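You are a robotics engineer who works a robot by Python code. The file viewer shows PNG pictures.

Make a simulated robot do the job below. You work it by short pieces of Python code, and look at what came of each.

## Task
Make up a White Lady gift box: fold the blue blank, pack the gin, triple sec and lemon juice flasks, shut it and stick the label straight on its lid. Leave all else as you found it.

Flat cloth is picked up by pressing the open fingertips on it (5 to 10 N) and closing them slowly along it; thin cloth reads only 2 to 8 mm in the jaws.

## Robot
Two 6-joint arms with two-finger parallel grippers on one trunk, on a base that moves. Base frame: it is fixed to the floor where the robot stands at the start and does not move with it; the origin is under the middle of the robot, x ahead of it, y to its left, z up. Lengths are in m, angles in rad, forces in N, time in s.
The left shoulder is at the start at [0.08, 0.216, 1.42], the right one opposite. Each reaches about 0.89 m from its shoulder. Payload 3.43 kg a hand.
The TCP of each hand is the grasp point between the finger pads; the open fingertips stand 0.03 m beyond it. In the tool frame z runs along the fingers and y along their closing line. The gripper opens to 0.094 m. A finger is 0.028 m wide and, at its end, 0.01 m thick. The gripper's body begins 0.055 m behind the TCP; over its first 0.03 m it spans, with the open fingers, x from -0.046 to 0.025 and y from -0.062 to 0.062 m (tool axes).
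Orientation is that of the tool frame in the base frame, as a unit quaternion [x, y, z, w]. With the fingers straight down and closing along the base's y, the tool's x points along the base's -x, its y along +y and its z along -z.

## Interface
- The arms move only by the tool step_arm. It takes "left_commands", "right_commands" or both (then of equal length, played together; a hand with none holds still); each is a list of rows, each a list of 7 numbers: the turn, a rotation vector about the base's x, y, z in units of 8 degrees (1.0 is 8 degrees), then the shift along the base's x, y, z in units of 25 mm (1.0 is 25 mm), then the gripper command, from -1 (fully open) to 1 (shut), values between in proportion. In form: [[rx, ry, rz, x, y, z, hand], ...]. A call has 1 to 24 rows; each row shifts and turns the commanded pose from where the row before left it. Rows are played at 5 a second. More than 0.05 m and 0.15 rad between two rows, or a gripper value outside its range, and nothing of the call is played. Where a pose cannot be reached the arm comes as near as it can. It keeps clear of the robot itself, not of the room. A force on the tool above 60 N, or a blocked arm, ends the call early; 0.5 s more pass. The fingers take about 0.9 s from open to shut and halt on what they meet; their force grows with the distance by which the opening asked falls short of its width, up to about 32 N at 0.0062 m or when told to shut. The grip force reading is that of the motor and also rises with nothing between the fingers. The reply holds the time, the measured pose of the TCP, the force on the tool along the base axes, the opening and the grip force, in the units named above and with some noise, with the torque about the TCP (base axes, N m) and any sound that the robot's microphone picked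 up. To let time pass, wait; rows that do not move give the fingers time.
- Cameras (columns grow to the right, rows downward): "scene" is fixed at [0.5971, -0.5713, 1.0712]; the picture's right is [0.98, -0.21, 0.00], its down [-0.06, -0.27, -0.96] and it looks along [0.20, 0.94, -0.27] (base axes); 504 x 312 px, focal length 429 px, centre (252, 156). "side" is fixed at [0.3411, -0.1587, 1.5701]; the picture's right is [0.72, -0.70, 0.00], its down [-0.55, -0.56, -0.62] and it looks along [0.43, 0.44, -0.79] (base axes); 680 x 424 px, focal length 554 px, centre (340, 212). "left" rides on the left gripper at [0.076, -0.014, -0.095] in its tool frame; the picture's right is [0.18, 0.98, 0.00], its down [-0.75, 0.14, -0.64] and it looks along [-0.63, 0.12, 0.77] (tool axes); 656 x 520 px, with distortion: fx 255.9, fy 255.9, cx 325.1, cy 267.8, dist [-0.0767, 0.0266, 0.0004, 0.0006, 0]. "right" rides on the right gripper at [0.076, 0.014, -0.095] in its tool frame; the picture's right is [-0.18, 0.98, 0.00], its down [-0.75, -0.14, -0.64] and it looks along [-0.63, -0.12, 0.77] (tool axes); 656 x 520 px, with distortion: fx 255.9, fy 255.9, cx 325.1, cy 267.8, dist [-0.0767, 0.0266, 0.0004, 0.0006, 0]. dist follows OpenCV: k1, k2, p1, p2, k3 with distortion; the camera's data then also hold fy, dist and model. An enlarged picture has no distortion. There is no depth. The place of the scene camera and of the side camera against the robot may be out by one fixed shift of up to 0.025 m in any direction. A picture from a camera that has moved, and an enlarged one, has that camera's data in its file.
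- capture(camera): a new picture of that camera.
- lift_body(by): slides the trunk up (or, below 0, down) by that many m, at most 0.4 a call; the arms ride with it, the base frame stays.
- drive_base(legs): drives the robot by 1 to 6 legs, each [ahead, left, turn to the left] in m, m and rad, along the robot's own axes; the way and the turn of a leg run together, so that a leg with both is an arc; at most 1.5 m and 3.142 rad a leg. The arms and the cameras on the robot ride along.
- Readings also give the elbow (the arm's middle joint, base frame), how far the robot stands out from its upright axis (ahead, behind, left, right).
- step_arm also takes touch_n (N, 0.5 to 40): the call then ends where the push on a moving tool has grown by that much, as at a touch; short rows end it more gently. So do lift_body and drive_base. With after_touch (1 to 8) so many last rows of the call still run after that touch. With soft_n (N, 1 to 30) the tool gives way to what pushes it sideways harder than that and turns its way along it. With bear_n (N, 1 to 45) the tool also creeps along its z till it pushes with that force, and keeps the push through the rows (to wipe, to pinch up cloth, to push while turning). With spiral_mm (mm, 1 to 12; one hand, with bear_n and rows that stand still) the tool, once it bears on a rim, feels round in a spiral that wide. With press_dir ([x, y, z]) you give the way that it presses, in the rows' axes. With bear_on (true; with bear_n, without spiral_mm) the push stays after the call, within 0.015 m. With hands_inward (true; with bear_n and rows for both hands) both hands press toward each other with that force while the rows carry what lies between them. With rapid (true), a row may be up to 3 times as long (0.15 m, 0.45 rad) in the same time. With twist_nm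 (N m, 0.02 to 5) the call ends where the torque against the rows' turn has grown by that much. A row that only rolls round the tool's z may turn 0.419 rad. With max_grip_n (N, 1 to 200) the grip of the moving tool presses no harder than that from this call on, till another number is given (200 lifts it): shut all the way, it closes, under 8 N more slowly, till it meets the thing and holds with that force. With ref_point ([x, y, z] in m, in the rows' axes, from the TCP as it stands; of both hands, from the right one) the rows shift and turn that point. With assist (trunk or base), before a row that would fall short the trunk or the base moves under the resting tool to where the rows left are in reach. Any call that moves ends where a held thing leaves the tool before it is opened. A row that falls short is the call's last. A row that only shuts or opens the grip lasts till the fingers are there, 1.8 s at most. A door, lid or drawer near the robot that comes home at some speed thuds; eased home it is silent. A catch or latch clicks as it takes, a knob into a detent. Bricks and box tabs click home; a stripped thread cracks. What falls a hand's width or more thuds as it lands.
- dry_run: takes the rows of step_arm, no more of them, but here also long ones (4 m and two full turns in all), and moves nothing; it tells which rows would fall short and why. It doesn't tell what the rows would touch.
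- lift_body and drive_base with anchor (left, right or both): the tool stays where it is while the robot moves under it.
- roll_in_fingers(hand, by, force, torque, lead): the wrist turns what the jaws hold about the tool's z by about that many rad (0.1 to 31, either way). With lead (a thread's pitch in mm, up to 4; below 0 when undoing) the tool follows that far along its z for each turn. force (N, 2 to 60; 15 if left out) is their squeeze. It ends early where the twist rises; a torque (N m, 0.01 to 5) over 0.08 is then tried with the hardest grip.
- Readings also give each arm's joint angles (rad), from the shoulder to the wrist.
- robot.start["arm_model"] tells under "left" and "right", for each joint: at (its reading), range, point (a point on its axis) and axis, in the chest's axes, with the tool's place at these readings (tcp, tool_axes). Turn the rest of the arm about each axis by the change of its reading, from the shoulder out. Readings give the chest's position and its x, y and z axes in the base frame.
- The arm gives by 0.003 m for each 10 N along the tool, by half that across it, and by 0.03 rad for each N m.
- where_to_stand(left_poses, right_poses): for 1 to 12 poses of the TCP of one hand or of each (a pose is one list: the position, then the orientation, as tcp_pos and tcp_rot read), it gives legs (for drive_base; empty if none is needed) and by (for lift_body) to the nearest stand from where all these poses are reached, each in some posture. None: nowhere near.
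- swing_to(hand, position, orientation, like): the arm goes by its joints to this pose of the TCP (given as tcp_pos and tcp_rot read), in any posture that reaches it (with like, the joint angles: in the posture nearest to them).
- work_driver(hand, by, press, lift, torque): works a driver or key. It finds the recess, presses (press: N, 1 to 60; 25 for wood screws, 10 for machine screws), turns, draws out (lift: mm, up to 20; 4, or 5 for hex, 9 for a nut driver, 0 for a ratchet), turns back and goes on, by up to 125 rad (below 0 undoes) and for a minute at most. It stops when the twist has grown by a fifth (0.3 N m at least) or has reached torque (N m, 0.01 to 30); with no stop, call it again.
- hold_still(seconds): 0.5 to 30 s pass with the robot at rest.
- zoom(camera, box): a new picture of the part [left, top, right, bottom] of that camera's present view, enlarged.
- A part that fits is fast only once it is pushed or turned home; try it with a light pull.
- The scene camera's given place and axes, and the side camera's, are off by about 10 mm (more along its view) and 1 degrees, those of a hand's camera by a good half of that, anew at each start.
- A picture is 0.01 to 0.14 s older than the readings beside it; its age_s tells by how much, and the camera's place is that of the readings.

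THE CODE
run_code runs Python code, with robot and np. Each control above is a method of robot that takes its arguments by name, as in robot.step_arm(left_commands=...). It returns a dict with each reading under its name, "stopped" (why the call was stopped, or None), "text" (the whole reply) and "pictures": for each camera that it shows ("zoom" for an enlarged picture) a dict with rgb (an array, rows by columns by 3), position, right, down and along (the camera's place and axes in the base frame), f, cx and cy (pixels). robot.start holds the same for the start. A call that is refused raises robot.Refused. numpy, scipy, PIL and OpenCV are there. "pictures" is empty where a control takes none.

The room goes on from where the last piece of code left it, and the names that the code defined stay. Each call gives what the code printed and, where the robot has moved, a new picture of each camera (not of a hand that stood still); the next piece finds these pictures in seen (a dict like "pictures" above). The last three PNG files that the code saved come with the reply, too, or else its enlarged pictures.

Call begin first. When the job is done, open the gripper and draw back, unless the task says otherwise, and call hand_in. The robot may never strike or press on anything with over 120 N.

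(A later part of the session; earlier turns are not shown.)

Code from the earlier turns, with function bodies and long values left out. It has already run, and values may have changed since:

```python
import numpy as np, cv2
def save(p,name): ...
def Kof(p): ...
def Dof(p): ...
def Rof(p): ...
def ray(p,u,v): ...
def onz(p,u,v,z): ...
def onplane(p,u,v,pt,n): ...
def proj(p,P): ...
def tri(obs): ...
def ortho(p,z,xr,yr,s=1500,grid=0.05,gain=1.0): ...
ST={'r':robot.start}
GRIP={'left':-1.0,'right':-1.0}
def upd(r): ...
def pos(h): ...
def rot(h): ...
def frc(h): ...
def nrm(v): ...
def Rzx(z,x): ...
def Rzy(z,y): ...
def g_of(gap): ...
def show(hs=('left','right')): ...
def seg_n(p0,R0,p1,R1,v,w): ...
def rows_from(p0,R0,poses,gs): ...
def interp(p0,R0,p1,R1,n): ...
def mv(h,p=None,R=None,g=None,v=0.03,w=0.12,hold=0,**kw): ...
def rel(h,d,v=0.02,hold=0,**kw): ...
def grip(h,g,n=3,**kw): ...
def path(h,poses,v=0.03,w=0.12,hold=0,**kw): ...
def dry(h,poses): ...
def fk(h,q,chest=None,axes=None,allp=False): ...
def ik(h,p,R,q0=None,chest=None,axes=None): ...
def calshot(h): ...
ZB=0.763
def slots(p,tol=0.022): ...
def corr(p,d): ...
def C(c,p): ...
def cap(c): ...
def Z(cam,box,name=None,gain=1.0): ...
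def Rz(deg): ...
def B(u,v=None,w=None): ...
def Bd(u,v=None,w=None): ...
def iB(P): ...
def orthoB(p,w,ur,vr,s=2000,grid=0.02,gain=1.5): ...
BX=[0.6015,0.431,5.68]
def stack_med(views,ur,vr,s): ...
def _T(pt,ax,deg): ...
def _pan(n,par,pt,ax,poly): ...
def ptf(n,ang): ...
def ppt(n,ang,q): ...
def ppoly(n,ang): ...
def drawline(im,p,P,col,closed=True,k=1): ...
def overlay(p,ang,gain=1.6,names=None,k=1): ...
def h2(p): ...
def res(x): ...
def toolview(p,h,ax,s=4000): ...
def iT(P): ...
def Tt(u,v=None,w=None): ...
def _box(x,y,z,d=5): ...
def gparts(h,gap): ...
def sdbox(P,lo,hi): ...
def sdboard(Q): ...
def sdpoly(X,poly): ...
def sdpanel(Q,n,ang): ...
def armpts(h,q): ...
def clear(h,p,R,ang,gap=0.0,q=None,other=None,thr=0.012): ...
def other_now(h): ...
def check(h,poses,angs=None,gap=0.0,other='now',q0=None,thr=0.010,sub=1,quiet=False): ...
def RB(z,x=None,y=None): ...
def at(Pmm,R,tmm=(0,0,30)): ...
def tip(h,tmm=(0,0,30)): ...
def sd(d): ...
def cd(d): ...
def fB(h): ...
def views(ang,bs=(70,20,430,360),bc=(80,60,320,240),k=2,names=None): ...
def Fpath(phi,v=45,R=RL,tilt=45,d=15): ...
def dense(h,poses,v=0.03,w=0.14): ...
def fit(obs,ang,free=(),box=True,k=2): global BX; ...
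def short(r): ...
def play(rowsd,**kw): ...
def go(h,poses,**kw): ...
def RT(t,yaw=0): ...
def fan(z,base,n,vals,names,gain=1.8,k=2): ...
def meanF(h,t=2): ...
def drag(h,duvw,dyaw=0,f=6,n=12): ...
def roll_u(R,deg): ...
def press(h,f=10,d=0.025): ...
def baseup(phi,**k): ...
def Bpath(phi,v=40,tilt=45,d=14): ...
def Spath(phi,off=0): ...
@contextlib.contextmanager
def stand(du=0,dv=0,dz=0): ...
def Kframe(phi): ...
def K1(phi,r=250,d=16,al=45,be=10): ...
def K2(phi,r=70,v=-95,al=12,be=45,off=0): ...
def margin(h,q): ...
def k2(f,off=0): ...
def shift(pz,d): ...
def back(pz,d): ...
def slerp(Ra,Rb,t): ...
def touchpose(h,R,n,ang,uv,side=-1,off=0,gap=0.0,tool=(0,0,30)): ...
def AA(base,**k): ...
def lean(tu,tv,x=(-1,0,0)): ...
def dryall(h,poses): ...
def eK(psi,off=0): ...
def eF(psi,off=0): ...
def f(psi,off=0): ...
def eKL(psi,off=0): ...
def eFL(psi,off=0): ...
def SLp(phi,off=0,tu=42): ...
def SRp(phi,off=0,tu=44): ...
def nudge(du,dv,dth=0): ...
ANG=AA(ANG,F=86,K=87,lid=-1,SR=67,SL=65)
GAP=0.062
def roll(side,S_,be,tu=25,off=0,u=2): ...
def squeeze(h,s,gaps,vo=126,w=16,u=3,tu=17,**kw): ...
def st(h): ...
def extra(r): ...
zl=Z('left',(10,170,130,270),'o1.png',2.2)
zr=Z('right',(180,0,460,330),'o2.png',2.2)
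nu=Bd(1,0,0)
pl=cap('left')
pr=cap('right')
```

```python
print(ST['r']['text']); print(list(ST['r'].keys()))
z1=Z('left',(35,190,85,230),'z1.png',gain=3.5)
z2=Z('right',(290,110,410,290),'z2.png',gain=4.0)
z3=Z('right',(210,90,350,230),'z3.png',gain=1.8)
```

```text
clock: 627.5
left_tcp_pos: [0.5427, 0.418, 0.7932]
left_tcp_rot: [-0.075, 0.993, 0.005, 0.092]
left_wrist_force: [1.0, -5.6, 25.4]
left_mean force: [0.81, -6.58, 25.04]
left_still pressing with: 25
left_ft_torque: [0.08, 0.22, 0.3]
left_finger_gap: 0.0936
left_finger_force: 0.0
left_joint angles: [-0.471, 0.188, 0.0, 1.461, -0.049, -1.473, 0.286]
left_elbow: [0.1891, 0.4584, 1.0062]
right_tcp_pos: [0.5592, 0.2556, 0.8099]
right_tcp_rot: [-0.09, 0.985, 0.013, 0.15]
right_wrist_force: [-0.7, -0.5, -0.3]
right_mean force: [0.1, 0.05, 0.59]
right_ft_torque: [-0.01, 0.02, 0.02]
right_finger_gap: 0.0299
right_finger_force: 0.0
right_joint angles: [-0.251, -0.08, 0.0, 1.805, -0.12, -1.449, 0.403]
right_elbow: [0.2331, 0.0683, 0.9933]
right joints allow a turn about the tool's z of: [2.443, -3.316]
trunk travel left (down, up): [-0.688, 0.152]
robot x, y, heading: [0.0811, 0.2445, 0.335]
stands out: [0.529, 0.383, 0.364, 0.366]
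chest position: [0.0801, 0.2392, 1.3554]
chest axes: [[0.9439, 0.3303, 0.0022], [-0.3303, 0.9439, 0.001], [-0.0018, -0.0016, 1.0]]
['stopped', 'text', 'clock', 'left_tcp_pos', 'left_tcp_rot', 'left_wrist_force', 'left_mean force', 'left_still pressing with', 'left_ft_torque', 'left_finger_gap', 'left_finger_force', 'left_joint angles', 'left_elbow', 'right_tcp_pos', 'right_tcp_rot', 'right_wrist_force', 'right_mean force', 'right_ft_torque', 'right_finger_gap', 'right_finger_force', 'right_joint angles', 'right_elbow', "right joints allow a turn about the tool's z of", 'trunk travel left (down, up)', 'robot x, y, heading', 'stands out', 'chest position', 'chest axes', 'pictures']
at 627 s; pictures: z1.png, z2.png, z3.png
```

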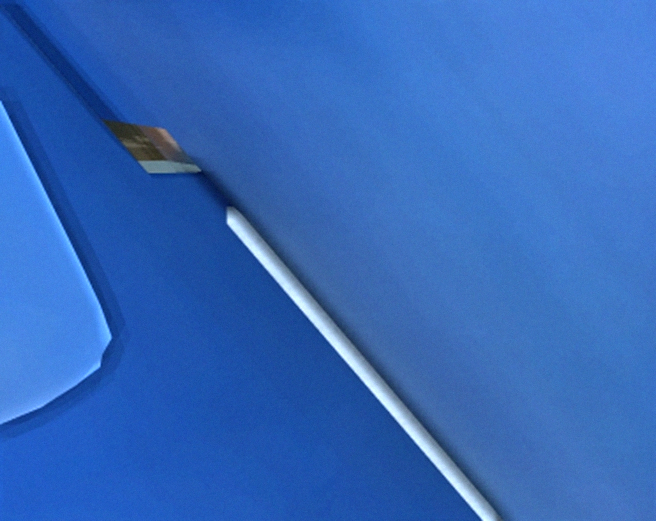

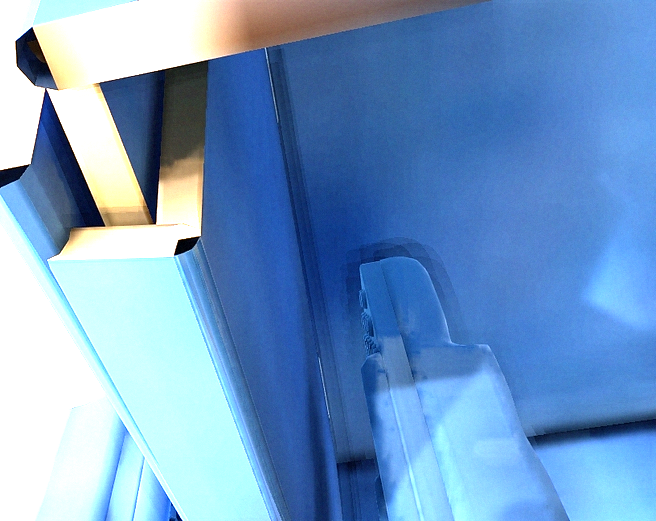

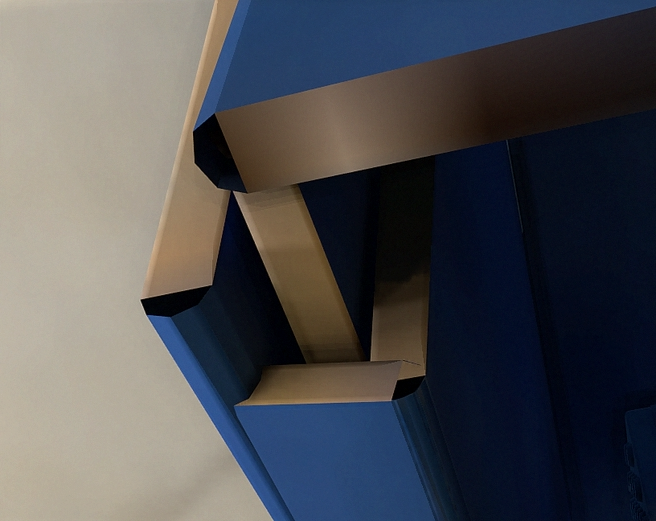

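```python
h='right'
P=[at([3,-119,18],RT(17)),at([3,-119,95],RT(17)),at([3,-117.5,95],RT(8))]
check(h,P,ANG,gap=0.03)
go(h,P,v=0.015); st(h)
grip(h,1,5); st(h)
z1=Z('left',(10,170,130,270),'z1.png',gain=3.0)
r=rel(h,[0,0,-0.02],v=0.002,touch_n=3); st(h)
z2=Z('left',(10,170,130,270),'z2.png',gain=3.0)
```

```text
0 B [  -6. -119.   47.] err 0.000 [-0.25 -0.08  1.81 -0.12 -1.46  0.4 ] {'fing:eFR': 7, 'fing:eKR': 10, 'fing:SR': 9, 'fing:IR': 7}
1 B [  -6. -119.  124.] err 0.000 [-0.25 -0.04  2.02 -0.12 -1.7   0.37] {}
2 B [  -1. -118.  125.] err 0.000 [-0.21  0.05  1.93 -0.05 -1.86  0.35] {}
gap 0.0299 gf 0.1 [   3.9 -121.    93.8] [-0.3  0.7  0.5] other [-0.2 -7.1 24.8] []
gap 0.0001 gf 24.0 [   3.9 -120.4   93.1] [-0.3 -0.2  0. ] other [-0.5 -6.  24.9] []
STOP: stopped in row 8 (right hand): the force on the tool changed by as much as was asked; the commanded pose now lies on the row's line, as far along as t
gap 0.0001 gf 24.1 [   4.3 -122.4   79.3] [1.1 1.1 2. ] other [-0.7 -6.5 24.7] ['heard: click, click', "stopped in row 8 (right hand): the force on the tool changed by as much as was asked; the commanded pose now lies on the row's line, as far along as the tool got"]
at 634 s; pictures: scene, right, side, z1.png, z2.png
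```

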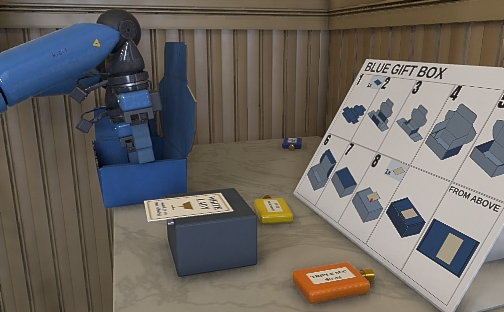

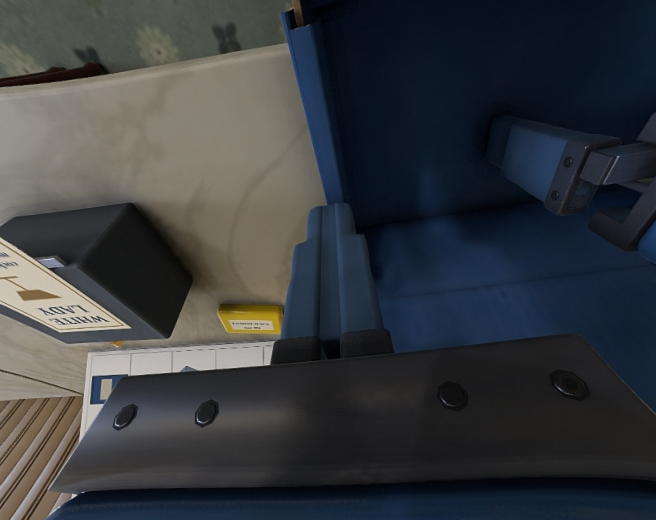

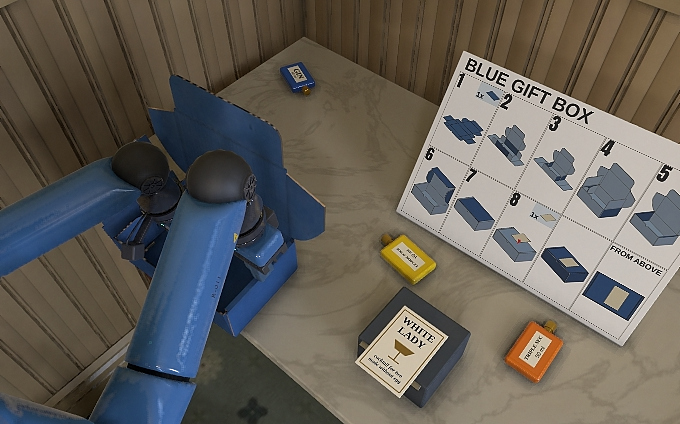

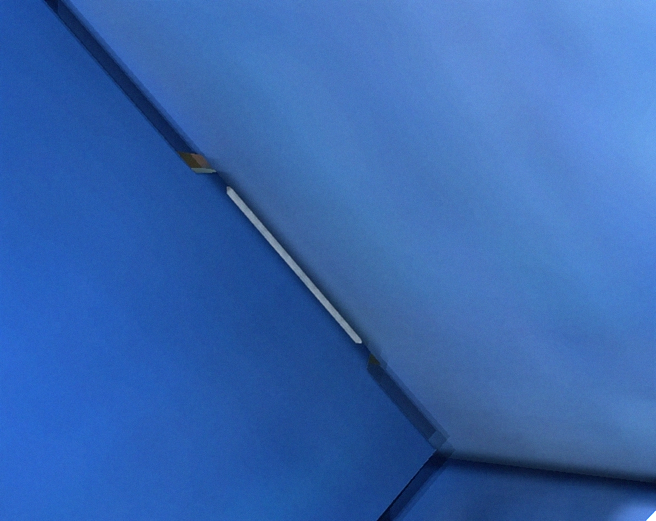

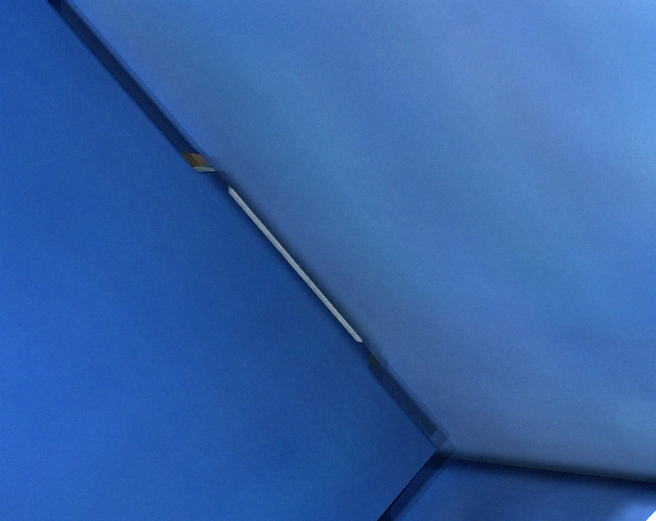

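```python
rel(h,Bd([0,0,0.004]),v=0.004); rel(h,Bd([0,0.005,0]),v=0.003,hold=1); st(h)
r=rel(h,[0,0,-0.012],v=0.001,touch_n=15); st(h)
z2=Z('left',(10,170,130,270),'z2.png',gain=3.0)
r=upd(robot.hold_still(seconds=3)); st(h)
rel(h,[0,0,0.015],v=0.005,hold=1); st(h)
z3=Z('left',(10,170,130,270),'z3.png',gain=3.0)
```

```text
gap 0.0001 gf 24.6 [   3.6 -115.7   84.2] [-0.7 -0.1  0.3] other [-0.7 -6.5 24.7] []
STOP: stopped in row 12 (right hand): the force on the tool changed by as much as was asked; the commanded pose now lies on the row's line, as far along as 
gap 0.0001 gf 24.6 [   5.  -115.4   79.9] [-0.  -0.1  1.7] other [ 0.3 -6.2 23.8] ["stopped in row 12 (right hand): the force on the tool changed by as much as was asked; the commanded pose now lies on the row's line, as far along as the tool got"]
gap 0.0001 gf 24.4 [   4.7 -115.4   79.9] [ 1.6 -0.4  2.9] other [ 0.5 -5.4 24.4] []
gap 0.0001 gf 24.4 [   4.  -116.2   93.2] [ 0.2 -0.2  0.7] other [-0.4 -5.3 25.3] []
at 642 s; pictures: scene, right, side, z2.png, z3.png
```

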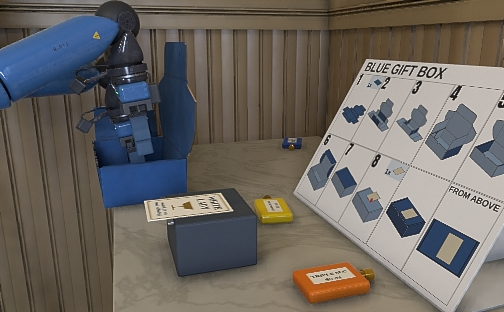

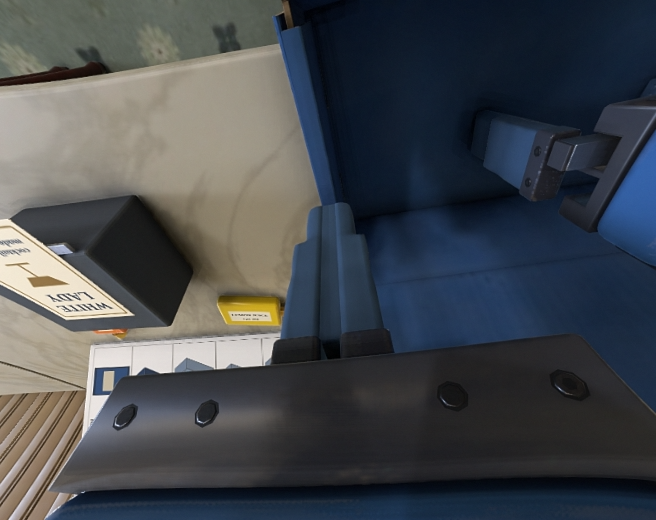

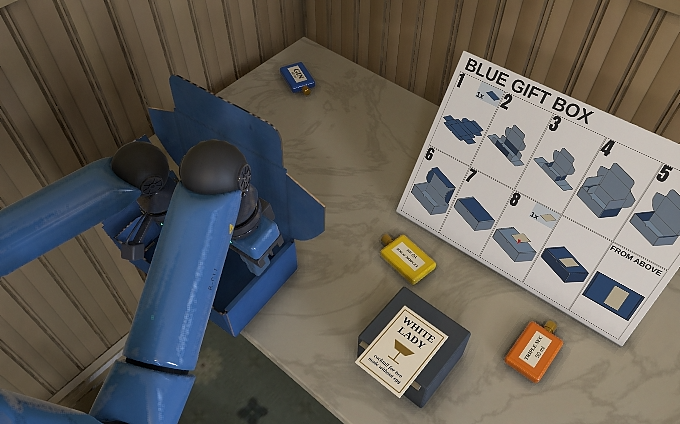

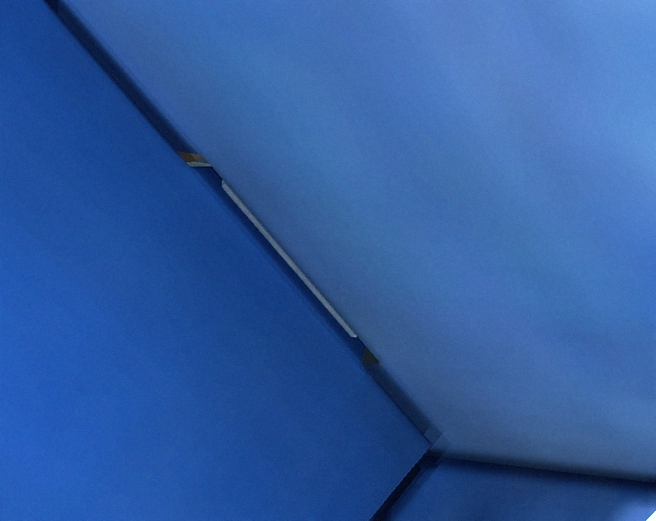

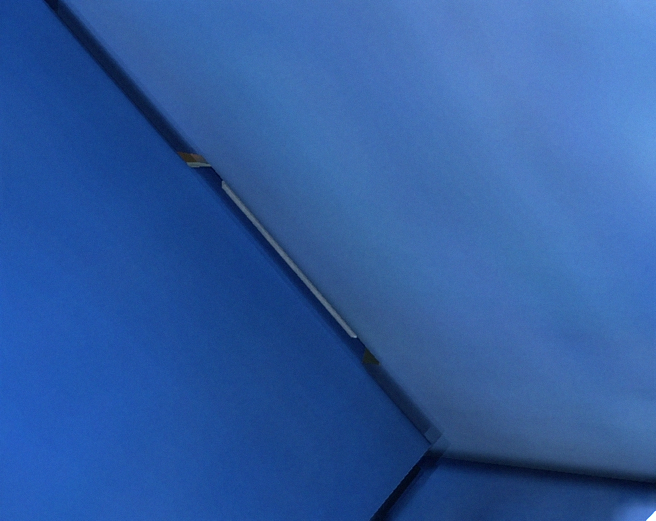

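```python
print(GAP, tip('left'), rot('left').as_matrix().round(2))
seqL=[(65,0,32,12),(65,0,32,0),(76,10,32,0),(85,20,30,0),(90,30,28,0),(90,45,26,0),(90,60,24,0),(90,75,22,0),(90,88,20,0)]
PL=[roll('L',*s) for s in seqL]
up=[at([10,46,30],RT(11)),at([0,60,120],RT(20)),at([0,100,185],RT(32)),shift(PL[0][0],(0,4,55))]
q=check('left',up+[p for p,a in PL],[ANG]*len(up)+[a for p,a in PL],gap=GAP)
hold=at([8,-42,0],RT(10))
qr,e=ik('right',*hold); print(qr,e)
oth=('right',hold[0],hold[1],0.094,qr)
print('--- with right holding')
q0=ik('left',*PL[0][0])[0]
fin=[at([3,97,w],RT(17)) for w in (78,50,17)]+[at([3,119,17],RT(17))]
check('left',[p for p,a in PL]+fin,None,gap=GAP,other=oth,q0=q0,thr=0.02)
```

```text
0.062 [12.128  46.3191  0.7093] [[-0.97 -0.15  0.18]
 [-0.15  0.99  0.02]
 [-0.18 -0.   -0.98]]
0 B [ 4. 46. 59.] err 0.000 [-0.48  0.18  1.56 -0.06 -1.56  0.31] {}
1 B [-10.  60. 148.] err 0.000 [-0.48  0.1   1.92 -0.11 -1.69  0.29] {}
2 B [-16. 100. 210.] err 0.000 [-0.4   0.01  2.18 -0.13 -1.64  0.2 ] {}
3 B [-14. 253. 194.] err 0.000 [ 0.08 -0.01  2.14  0.12 -1.58 -0.2 ] {}
4 B [-14. 249. 139.] err 0.000 [ 0.06 -0.07  2.02  0.12 -1.41 -0.21] {}
5 B [-14. 238. 144.] err 0.000 [ 0.03 -0.07  2.04  0.1  -1.42 -0.18] {'fing:IL': 0}
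6 B [-14. 195. 163.] err 0.000 [-0.1  -0.07  2.1   0.03 -1.47 -0.05] {'fing:IL': 0}
7 B [-13. 159. 167.] err 0.000 [-0.22 -0.04  2.1  -0.03 -1.53  0.05] {'fing:IL': 0}
8 B [-12. 137. 165.] err 0.000 [-0.28 -0.02  2.07 -0.06 -1.57  0.11] {'fing:IL': 0}
9 B [-11. 123. 159.] err 0.000 [-0.32  0.01  2.04 -0.07 -1.6   0.15] {'fing:IL': 0}
10 B [-10. 111. 148.] err 0.000 [-0.35  0.02  1.99 -0.08 -1.61  0.18] {'fing:IL': 0}
11 B [ -9. 101. 134.] err 0.000 [-0.38  0.04  1.94 -0.08 -1.6   0.2 ] {'fing:IL': 0}
12 B [ -8.  97. 121.] err 0.000 [-0.38  0.05  1.88 -0.07 -1.6   0.21] {'fing:TL': 8, 'fing:IL': 0}
[-0.3934  0.0984  0.      1.5724 -0.0915 -1.5247  0.5505] 1.602364862702045e-08
--- with right holding
0 B [-14. 249. 139.] err 0.000 [ 0.06 -0.07  2.02  0.12 -1.41 -0.21] {}
1 B [-14. 238. 144.] err 0.000 [ 0.03 -0.07  2.04  0.1  -1.42 -0.18] {}
2 B [-14. 195. 163.] err 0.000 [-0.1  -0.07  2.1   0.03 -1.47 -0.05] {}
3 B [-13. 159. 167.] err 0.000 [-0.22 -0.04  2.1  -0.03 -1.53  0.05] {}
4 B [-12. 137. 165.] err 0.000 [-0.28 -0.02  2.07 -0.06 -1.57  0.11] {}
5 B [-11. 123. 159.] err 0.000 [-0.32  0.01  2.04 -0.07 -1.6   0.15] {}
6 B [-10. 111. 148.] err 0.000 [-0.35  0.02  1.99 -0.08 -1.61  0.18] {}
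7 B [ -9. 101. 134.] err 0.000 [-0.38  0.04  1.94 -0.08 -1.6   0.2 ] {}
8 B [ -8.  97. 121.] err 0.000 [-0.38  0.05  1.88 -0.07 -1.6   0.21] {}
9 B [ -6.  97. 107.] err 0.000 [-0.37  0.08  1.82 -0.06 -1.61  0.2 ] {}
10 B [-6. 97. 79.] err 0.000 [-0.38  0.07  1.75 -0.06 -1.52  0.21] {}
11 B [-6. 97. 46.] err 0.000 [-0.38  0.06  1.65 -0.06 -1.42  0.22] {'fing:table': 16}
12 B [ -6. 119.  46.] err 0.000 [-0.32  0.05  1.66 -0.04 -1.42  0.16] {'fing:table': 16}
at 642 s; pictures: none, as the robot has not moved
```

```python
rel('left',[0,0,0.02],v=0.006,hold=1); st('left')
GRIP['left']=g_of(GAP)
go('left',up+[PL[0][0]],v=0.03,hold=2); st('left')
GRIP['right']=-1
go('right',[at([4,-116,110],RT(10)),at([8,-42,110],RT(10))],v=0.025,hold=3); st('right')
go('right',[at([8,-42,15],RT(10))],v=0.02,hold=1); st('right')
press('right',25); st('right')
a,b=views(ANG)
```

```text
gap 0.0939 gf 0.2 [ 8.9 50.1  9.3] [-0.9 -0.  -0.2] other [ 0.  -0.5 -0.1] []
gap 0.0618 gf 0.1 [  4.  248.5 112.4] [-0.9  0.2  0.1] other [-0.5 -1.1  0.9] []
gap 0.0936 gf 0.1 [  6.6 -43.6 112.5] [ 0.1  0.4 -0.8] other [-1.   0.2 -0.1] []
gap 0.0936 gf 0.1 [  8.7 -41.4  14.7] [-0.8  0.7  0.8] other [0.3 0.4 0.4] []
STOP: stopped in row 8 (right hand): the force on the tool changed by as much as was asked; the commanded pose now lies on the row's line, as far along as t
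gap 0.0936 gf 0.1 [  8.  -41.3   1.6] [-3.3 -3.  25.6] other [0.1 0.3 0.1] []
at 654 s; pictures: scene, right, left, side, o0.png, o1.png
```

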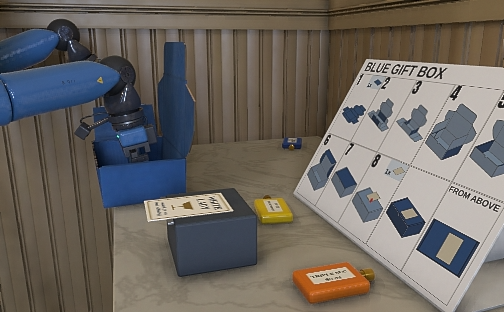

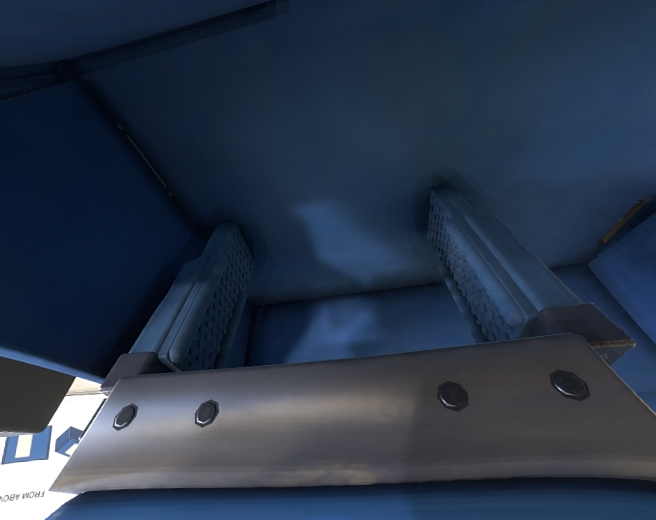

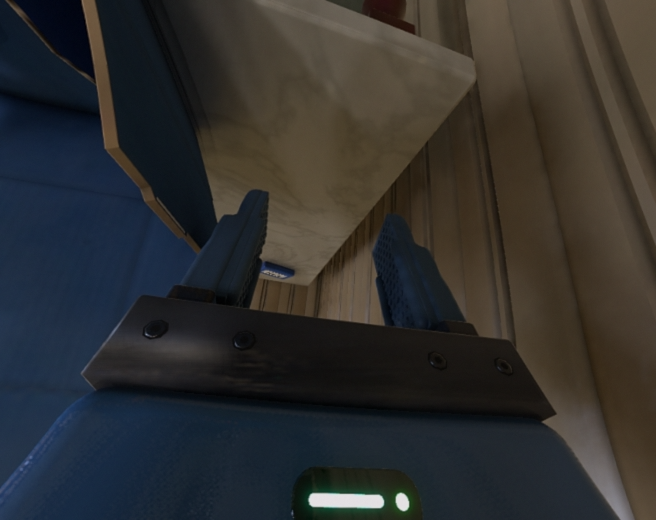

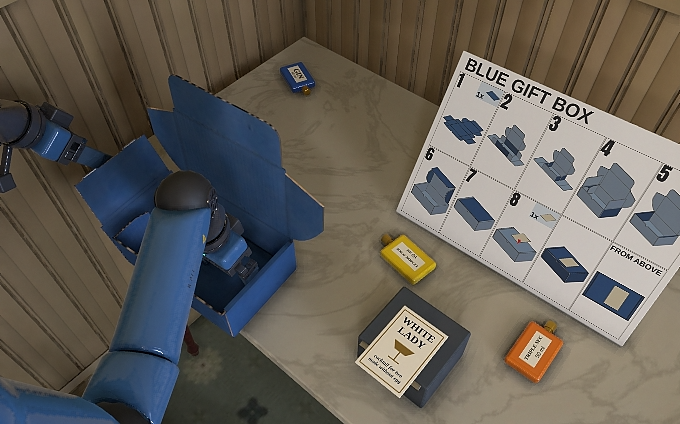

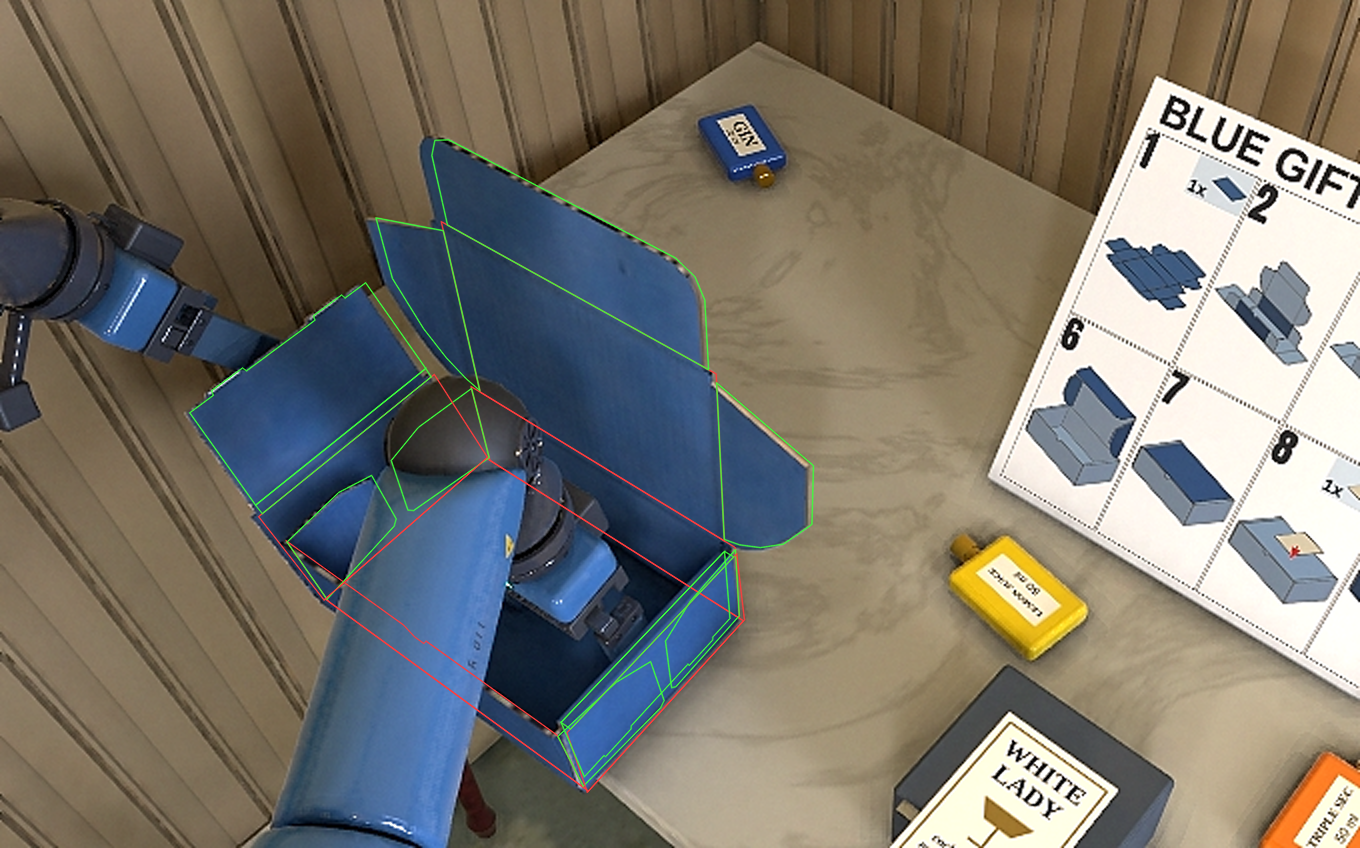

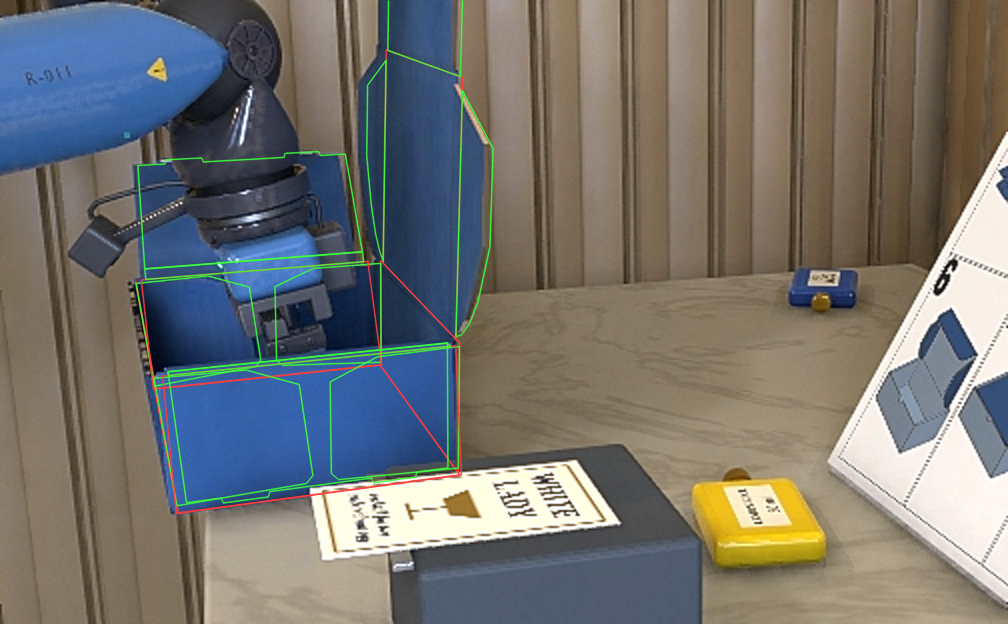

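```python
nudge(-1.2,0.5)
PL=[roll('L',*s) for s in seqL]
h='left'
for i in range(1,6):
    r=go(h,[PL[i][0]],v=0.008,w=0.06,hold=1); print(seqL[i],end=' '); st(h)
a,b=views(PL[5][1])
```

```text
(65, 0, 32, 0) gap 0.0618 gf 0.1 [  4.4 237.8 118.5] [0.8 1.2 0.4] other [-2.2 -3.2 24.4] []
(76, 10, 32, 0) gap 0.0618 gf 0.2 [  1.1 195.9 138.5] [-0.1  0.2  0.4] other [-1.7 -2.3 23.6] []
(85, 20, 30, 0) gap 0.0617 gf 0.0 [  3.6 159.3 140.2] [ 0.1 -0.   0.2] other [-2.1 -2.4 24.1] []
(90, 30, 28, 0) gap 0.0617 gf 0.1 [  1.1 136.7 137.8] [ 0.5  2.7 -0.2] other [-2.2 -1.9 24.5] []
(90, 45, 26, 0) gap 0.0616 gf 0.0 [  0.7 123.6 131.8] [-1.4  2.   0.4] other [-1.7 -3.4 23.6] []
at 660 s; pictures: scene, left, side, o0.png, o1.png
```

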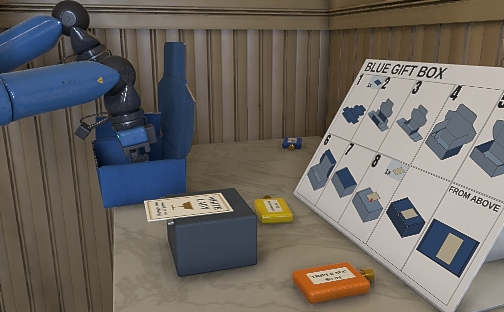

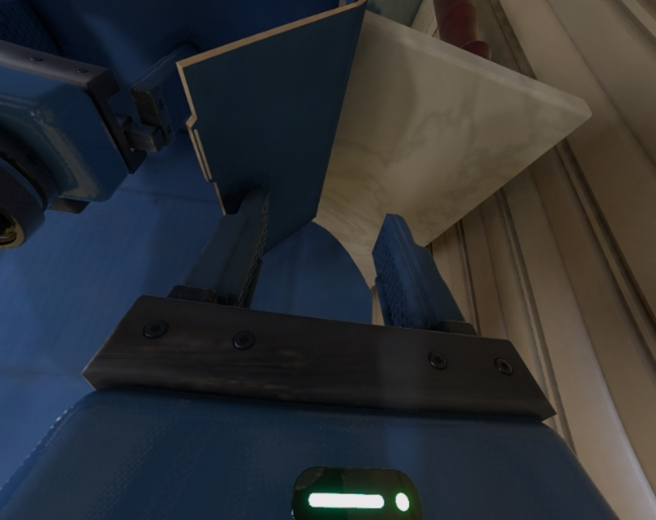

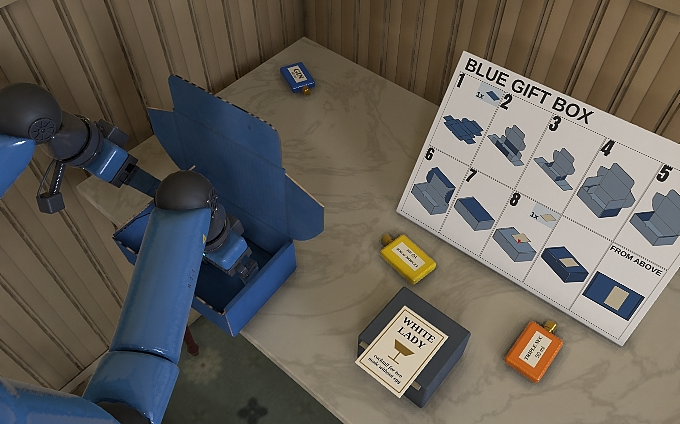

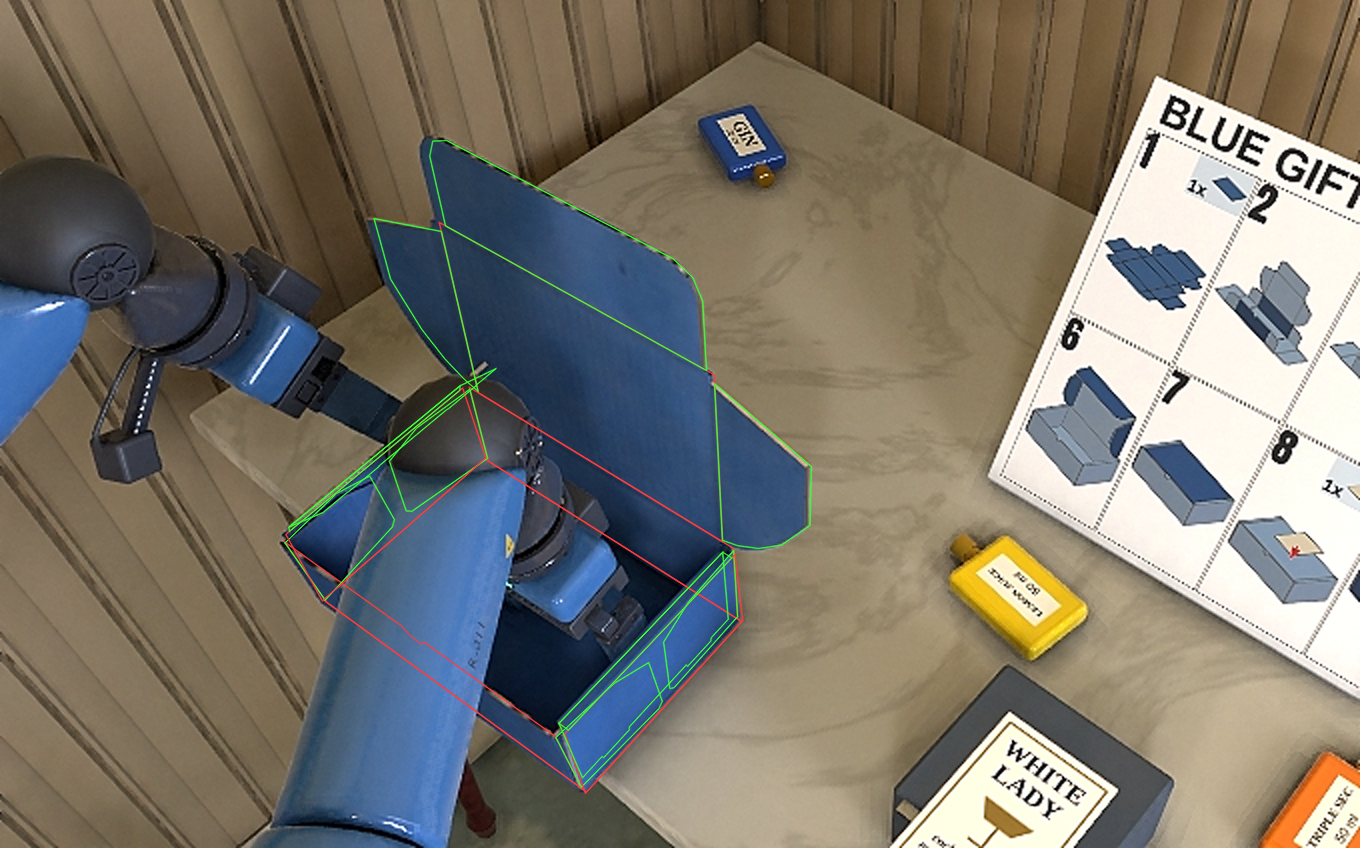

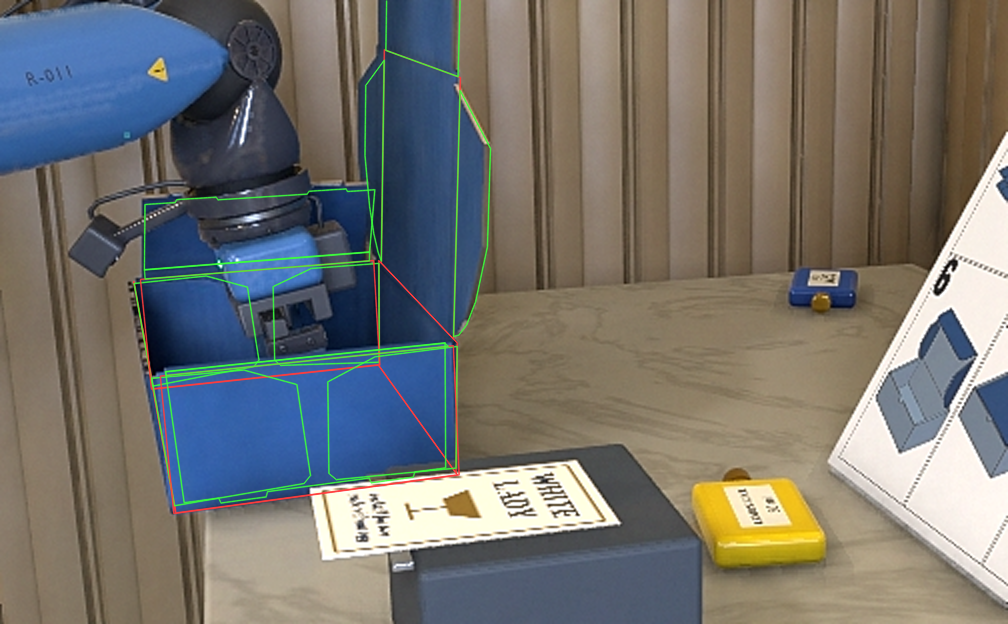

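```python
for i in range(6,9):
    r=go(h,[PL[i][0]],v=0.008,w=0.06,hold=1); print(seqL[i],end=' '); st(h)
for w in (78,65,50):
    r=go(h,[at([3,97,w],RT(17))],v=0.006,w=0.06,hold=1); print(w,end=' '); st(h)
pl=cap('left'); save(np.clip(pl['rgb']*2.0,0,255).astype(np.uint8),'z2.png')
```

```text
(90, 60, 24, 0) gap 0.0616 gf 0.1 [  3.3 109.1 121.3] [-0.2  2.6  0.6] other [-1.4 -2.9 24.2] []
(90, 75, 22, 0) gap 0.0618 gf 0.1 [  2.  100.8 107.1] [1.1 0.2 0.7] other [-2.1 -2.3 23.8] []
(90, 88, 20, 0) gap 0.0623 gf 0.4 [ 1.7 97.5 92.2] [ 0.8 -1.6  2.5] other [-1.  -2.1 24.6] []
78 gap 0.0621 gf 0.1 [ 2.2 96.4 78.8] [-0.9 -1.   1.9] other [-1.4 -2.  24. ] []
65 gap 0.062 gf 0.0 [ 5.  96.1 64.4] [-1.3 -0.2  1.7] other [-1.5 -2.  24. ] []
50 gap 0.0617 gf 0.4 [ 2.4 98.2 50.1] [ 1.7 -0.   1.6] other [-2.7 -3.  24.5] []
at 666 s; pictures: scene, left, side, z2.png
```

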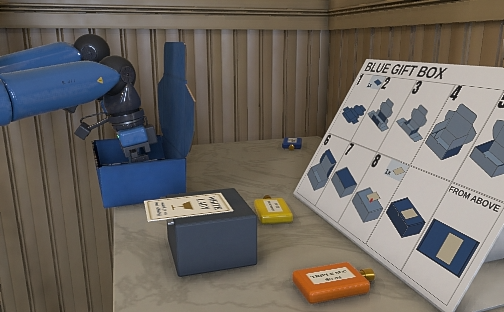

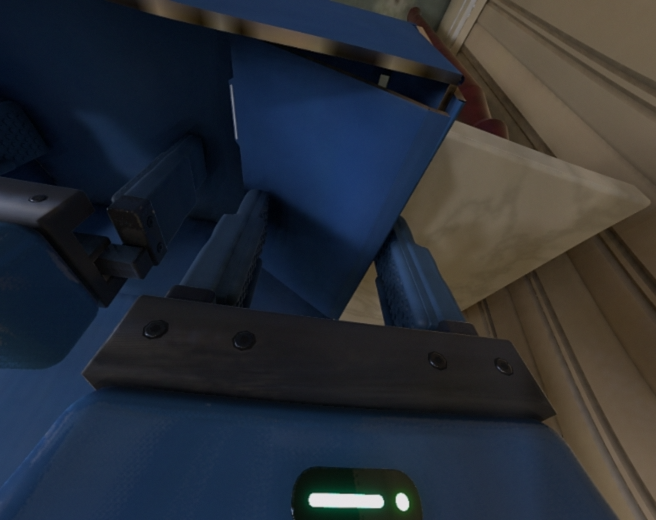

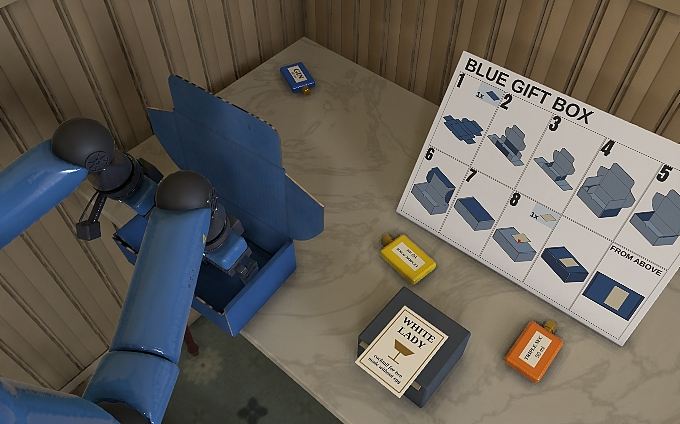

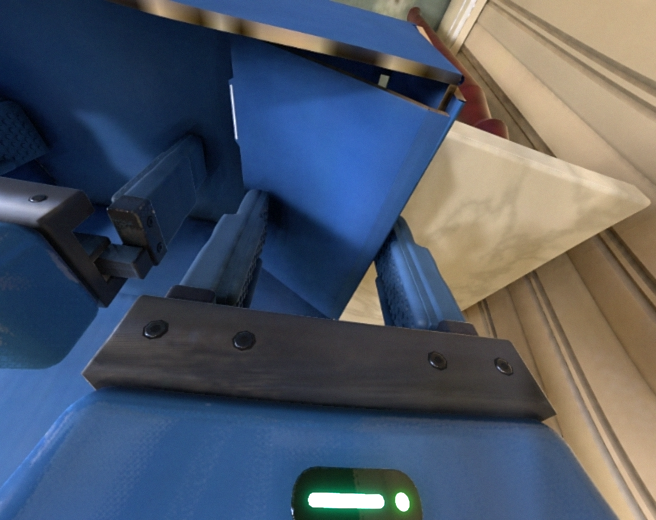

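```python
for w in (35,25,17):
    r=go(h,[at([3,97.5,w],RT(17))],v=0.006,w=0.06,hold=1); print(w,end=' '); st(h)
def sq(h,s,g0,gaps,dw=0):
    for g in gaps:
        GRIP[h]=g_of(g/1000)
        r=rel(h,Bd([0,s*(g0-g)/2000,dw/1000]),v=0.003,hold=4); g0=g
        print(g,end=' '); st(h)
        if short(r) and 'held thing' not in str(r['stopped']): break
sq(h,1,62,(54,46,38))
pl=cap('left'); save(np.clip(pl['rgb']*2.0,0,255).astype(np.uint8),'z2.png')
z1=Z('right',(530,150,650,250),'z1.png',gain=3.0)
```

```text
35 gap 0.0617 gf 0.9 [ 2.5 98.1 35.3] [ 1.3 -0.5  2.1] other [-2.1 -2.3 23.6] []
25 gap 0.0623 gf 0.4 [ 3.6 96.5 25. ] [ 0.3 -2.1  1.4] other [-2.2 -1.8 24.7] []
17 gap 0.0623 gf 1.3 [ 1.6 98.4 16.9] [ 0.4 -1.4  0.1] other [-2.4 -1.4 24.7] []
54 gap 0.0547 gf 1.8 [  3.2 100.9  14.9] [ 0.7 -3.7 -1.9] other [-2.7 -0.9 25.4] []
46 gap 0.0461 gf 0.8 [  1.8 105.8  17.1] [-0.1 -1.5 -0.2] other [-2.  -2.2 24.6] []
38 gap 0.0384 gf 0.5 [  1.9 108.5  16. ] [ 0.3 -2.1  0.7] other [-1.4 -1.2 23.9] []
at 673 s; pictures: scene, left, side, z2.png, z1.png
```

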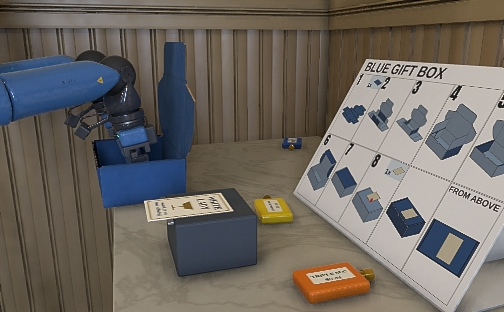

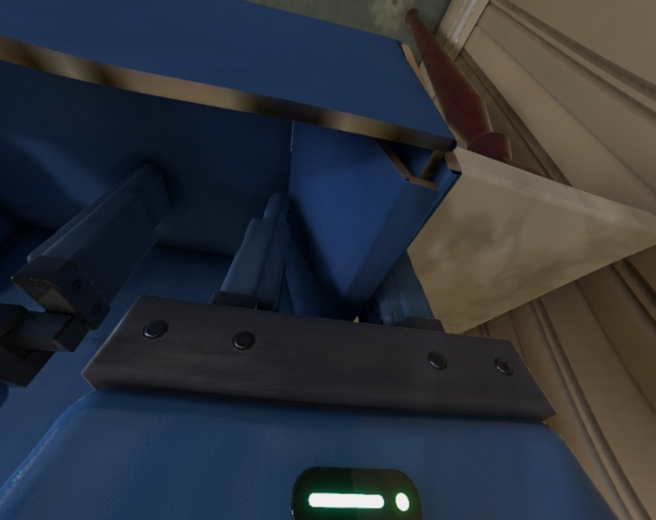

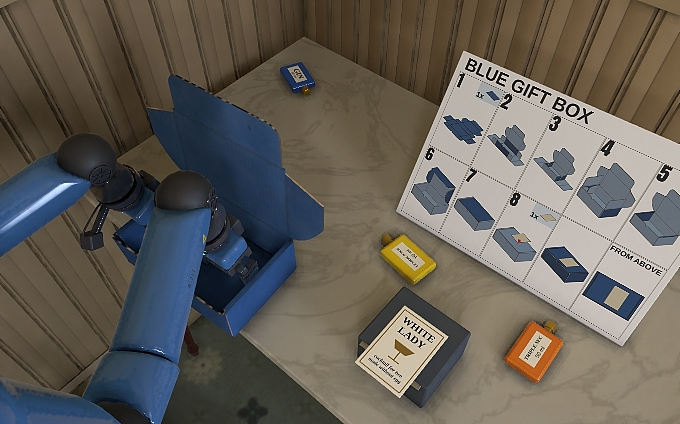

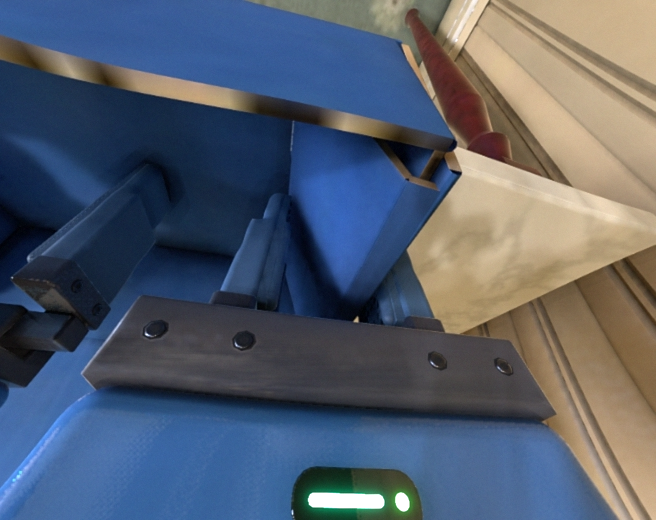

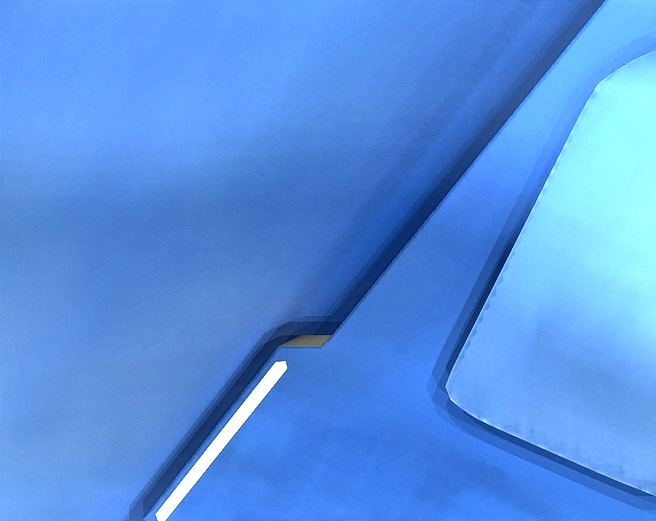

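```python
sq(h,1,38,(32,27,22),dw=0.8)
z1=Z('right',(556,170,656,250),'z1.png',gain=3.0)
pl=cap('left'); save(np.clip(pl['rgb']*2.0,0,255).astype(np.uint8),'z2.png')
```

```text
32 gap 0.0329 gf 2.2 [  1.2 111.2  17.5] [ 0.2 -3.4  0.7] other [-2.8 -0.9 23.4] []
27 gap 0.0285 gf 10.4 [  1.3 111.3  17.9] [-0.3 -8.  -0.8] other [-1.3 -0.1 23.9] []
STOP: stopped in row 5 (left hand): the held thing left the tool; the commanded pose is now the measured one
22 gap 0.0225 gf 0.5 [  1.3 116.3  18.8] [0.3 0.  0.6] other [-0.8 -1.8 24.7] ['stopped in row 5 (left hand): the held thing left the tool; the commanded pose is now the measured one']
at 677 s; pictures: scene, left, side, z1.png, z2.png
```

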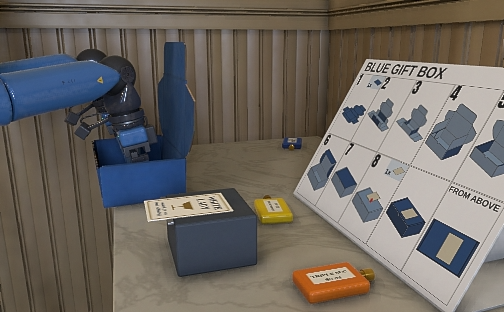

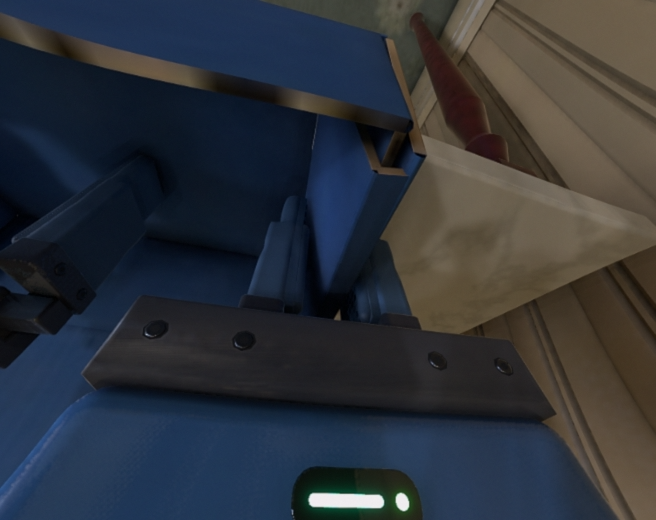

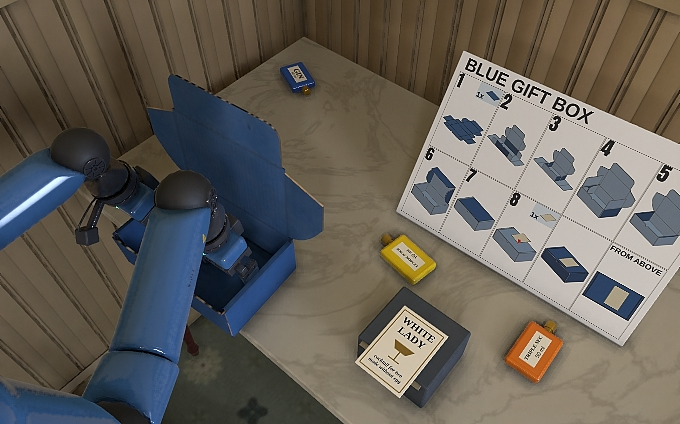

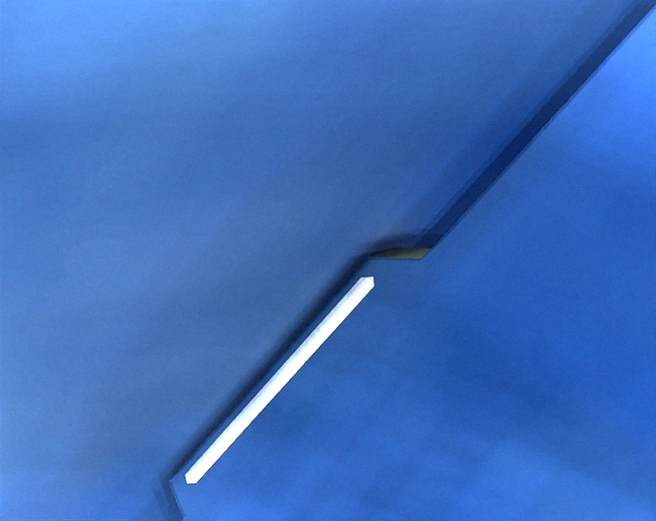

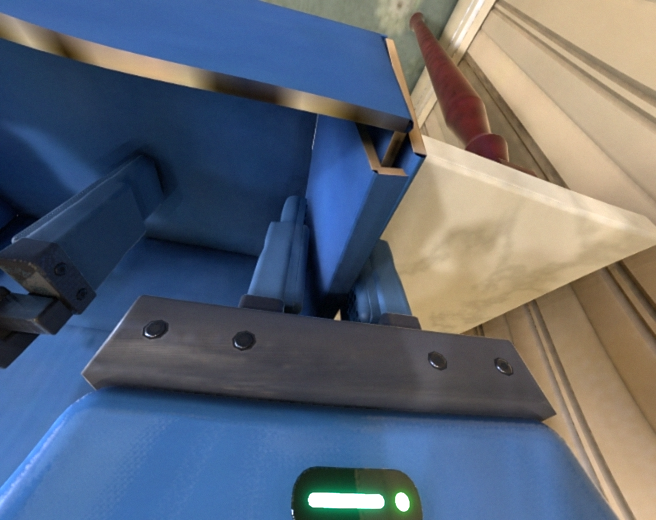

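```python
sq(h,1,22,(18,),dw=0.5)
z1=Z('right',(556,170,656,250),'z1.png',gain=3.0)
sq(h,1,18,(14.5,),dw=0.0)
z2=Z('right',(556,170,656,250),'z2.png',gain=3.0)
```

```text
18 gap 0.0191 gf 6.0 [  1.3 116.1  19.2] [-0.9 -2.5  1.1] other [-1.9 -1.3 22.8] []
14.5 gap 0.0166 gf 10.4 [  2.4 118.1  20.3] [-1.8 -6.5  0.3] other [-1.8  0.  23.8] []
at 679 s; pictures: scene, left, side, z1.png, z2.png
```

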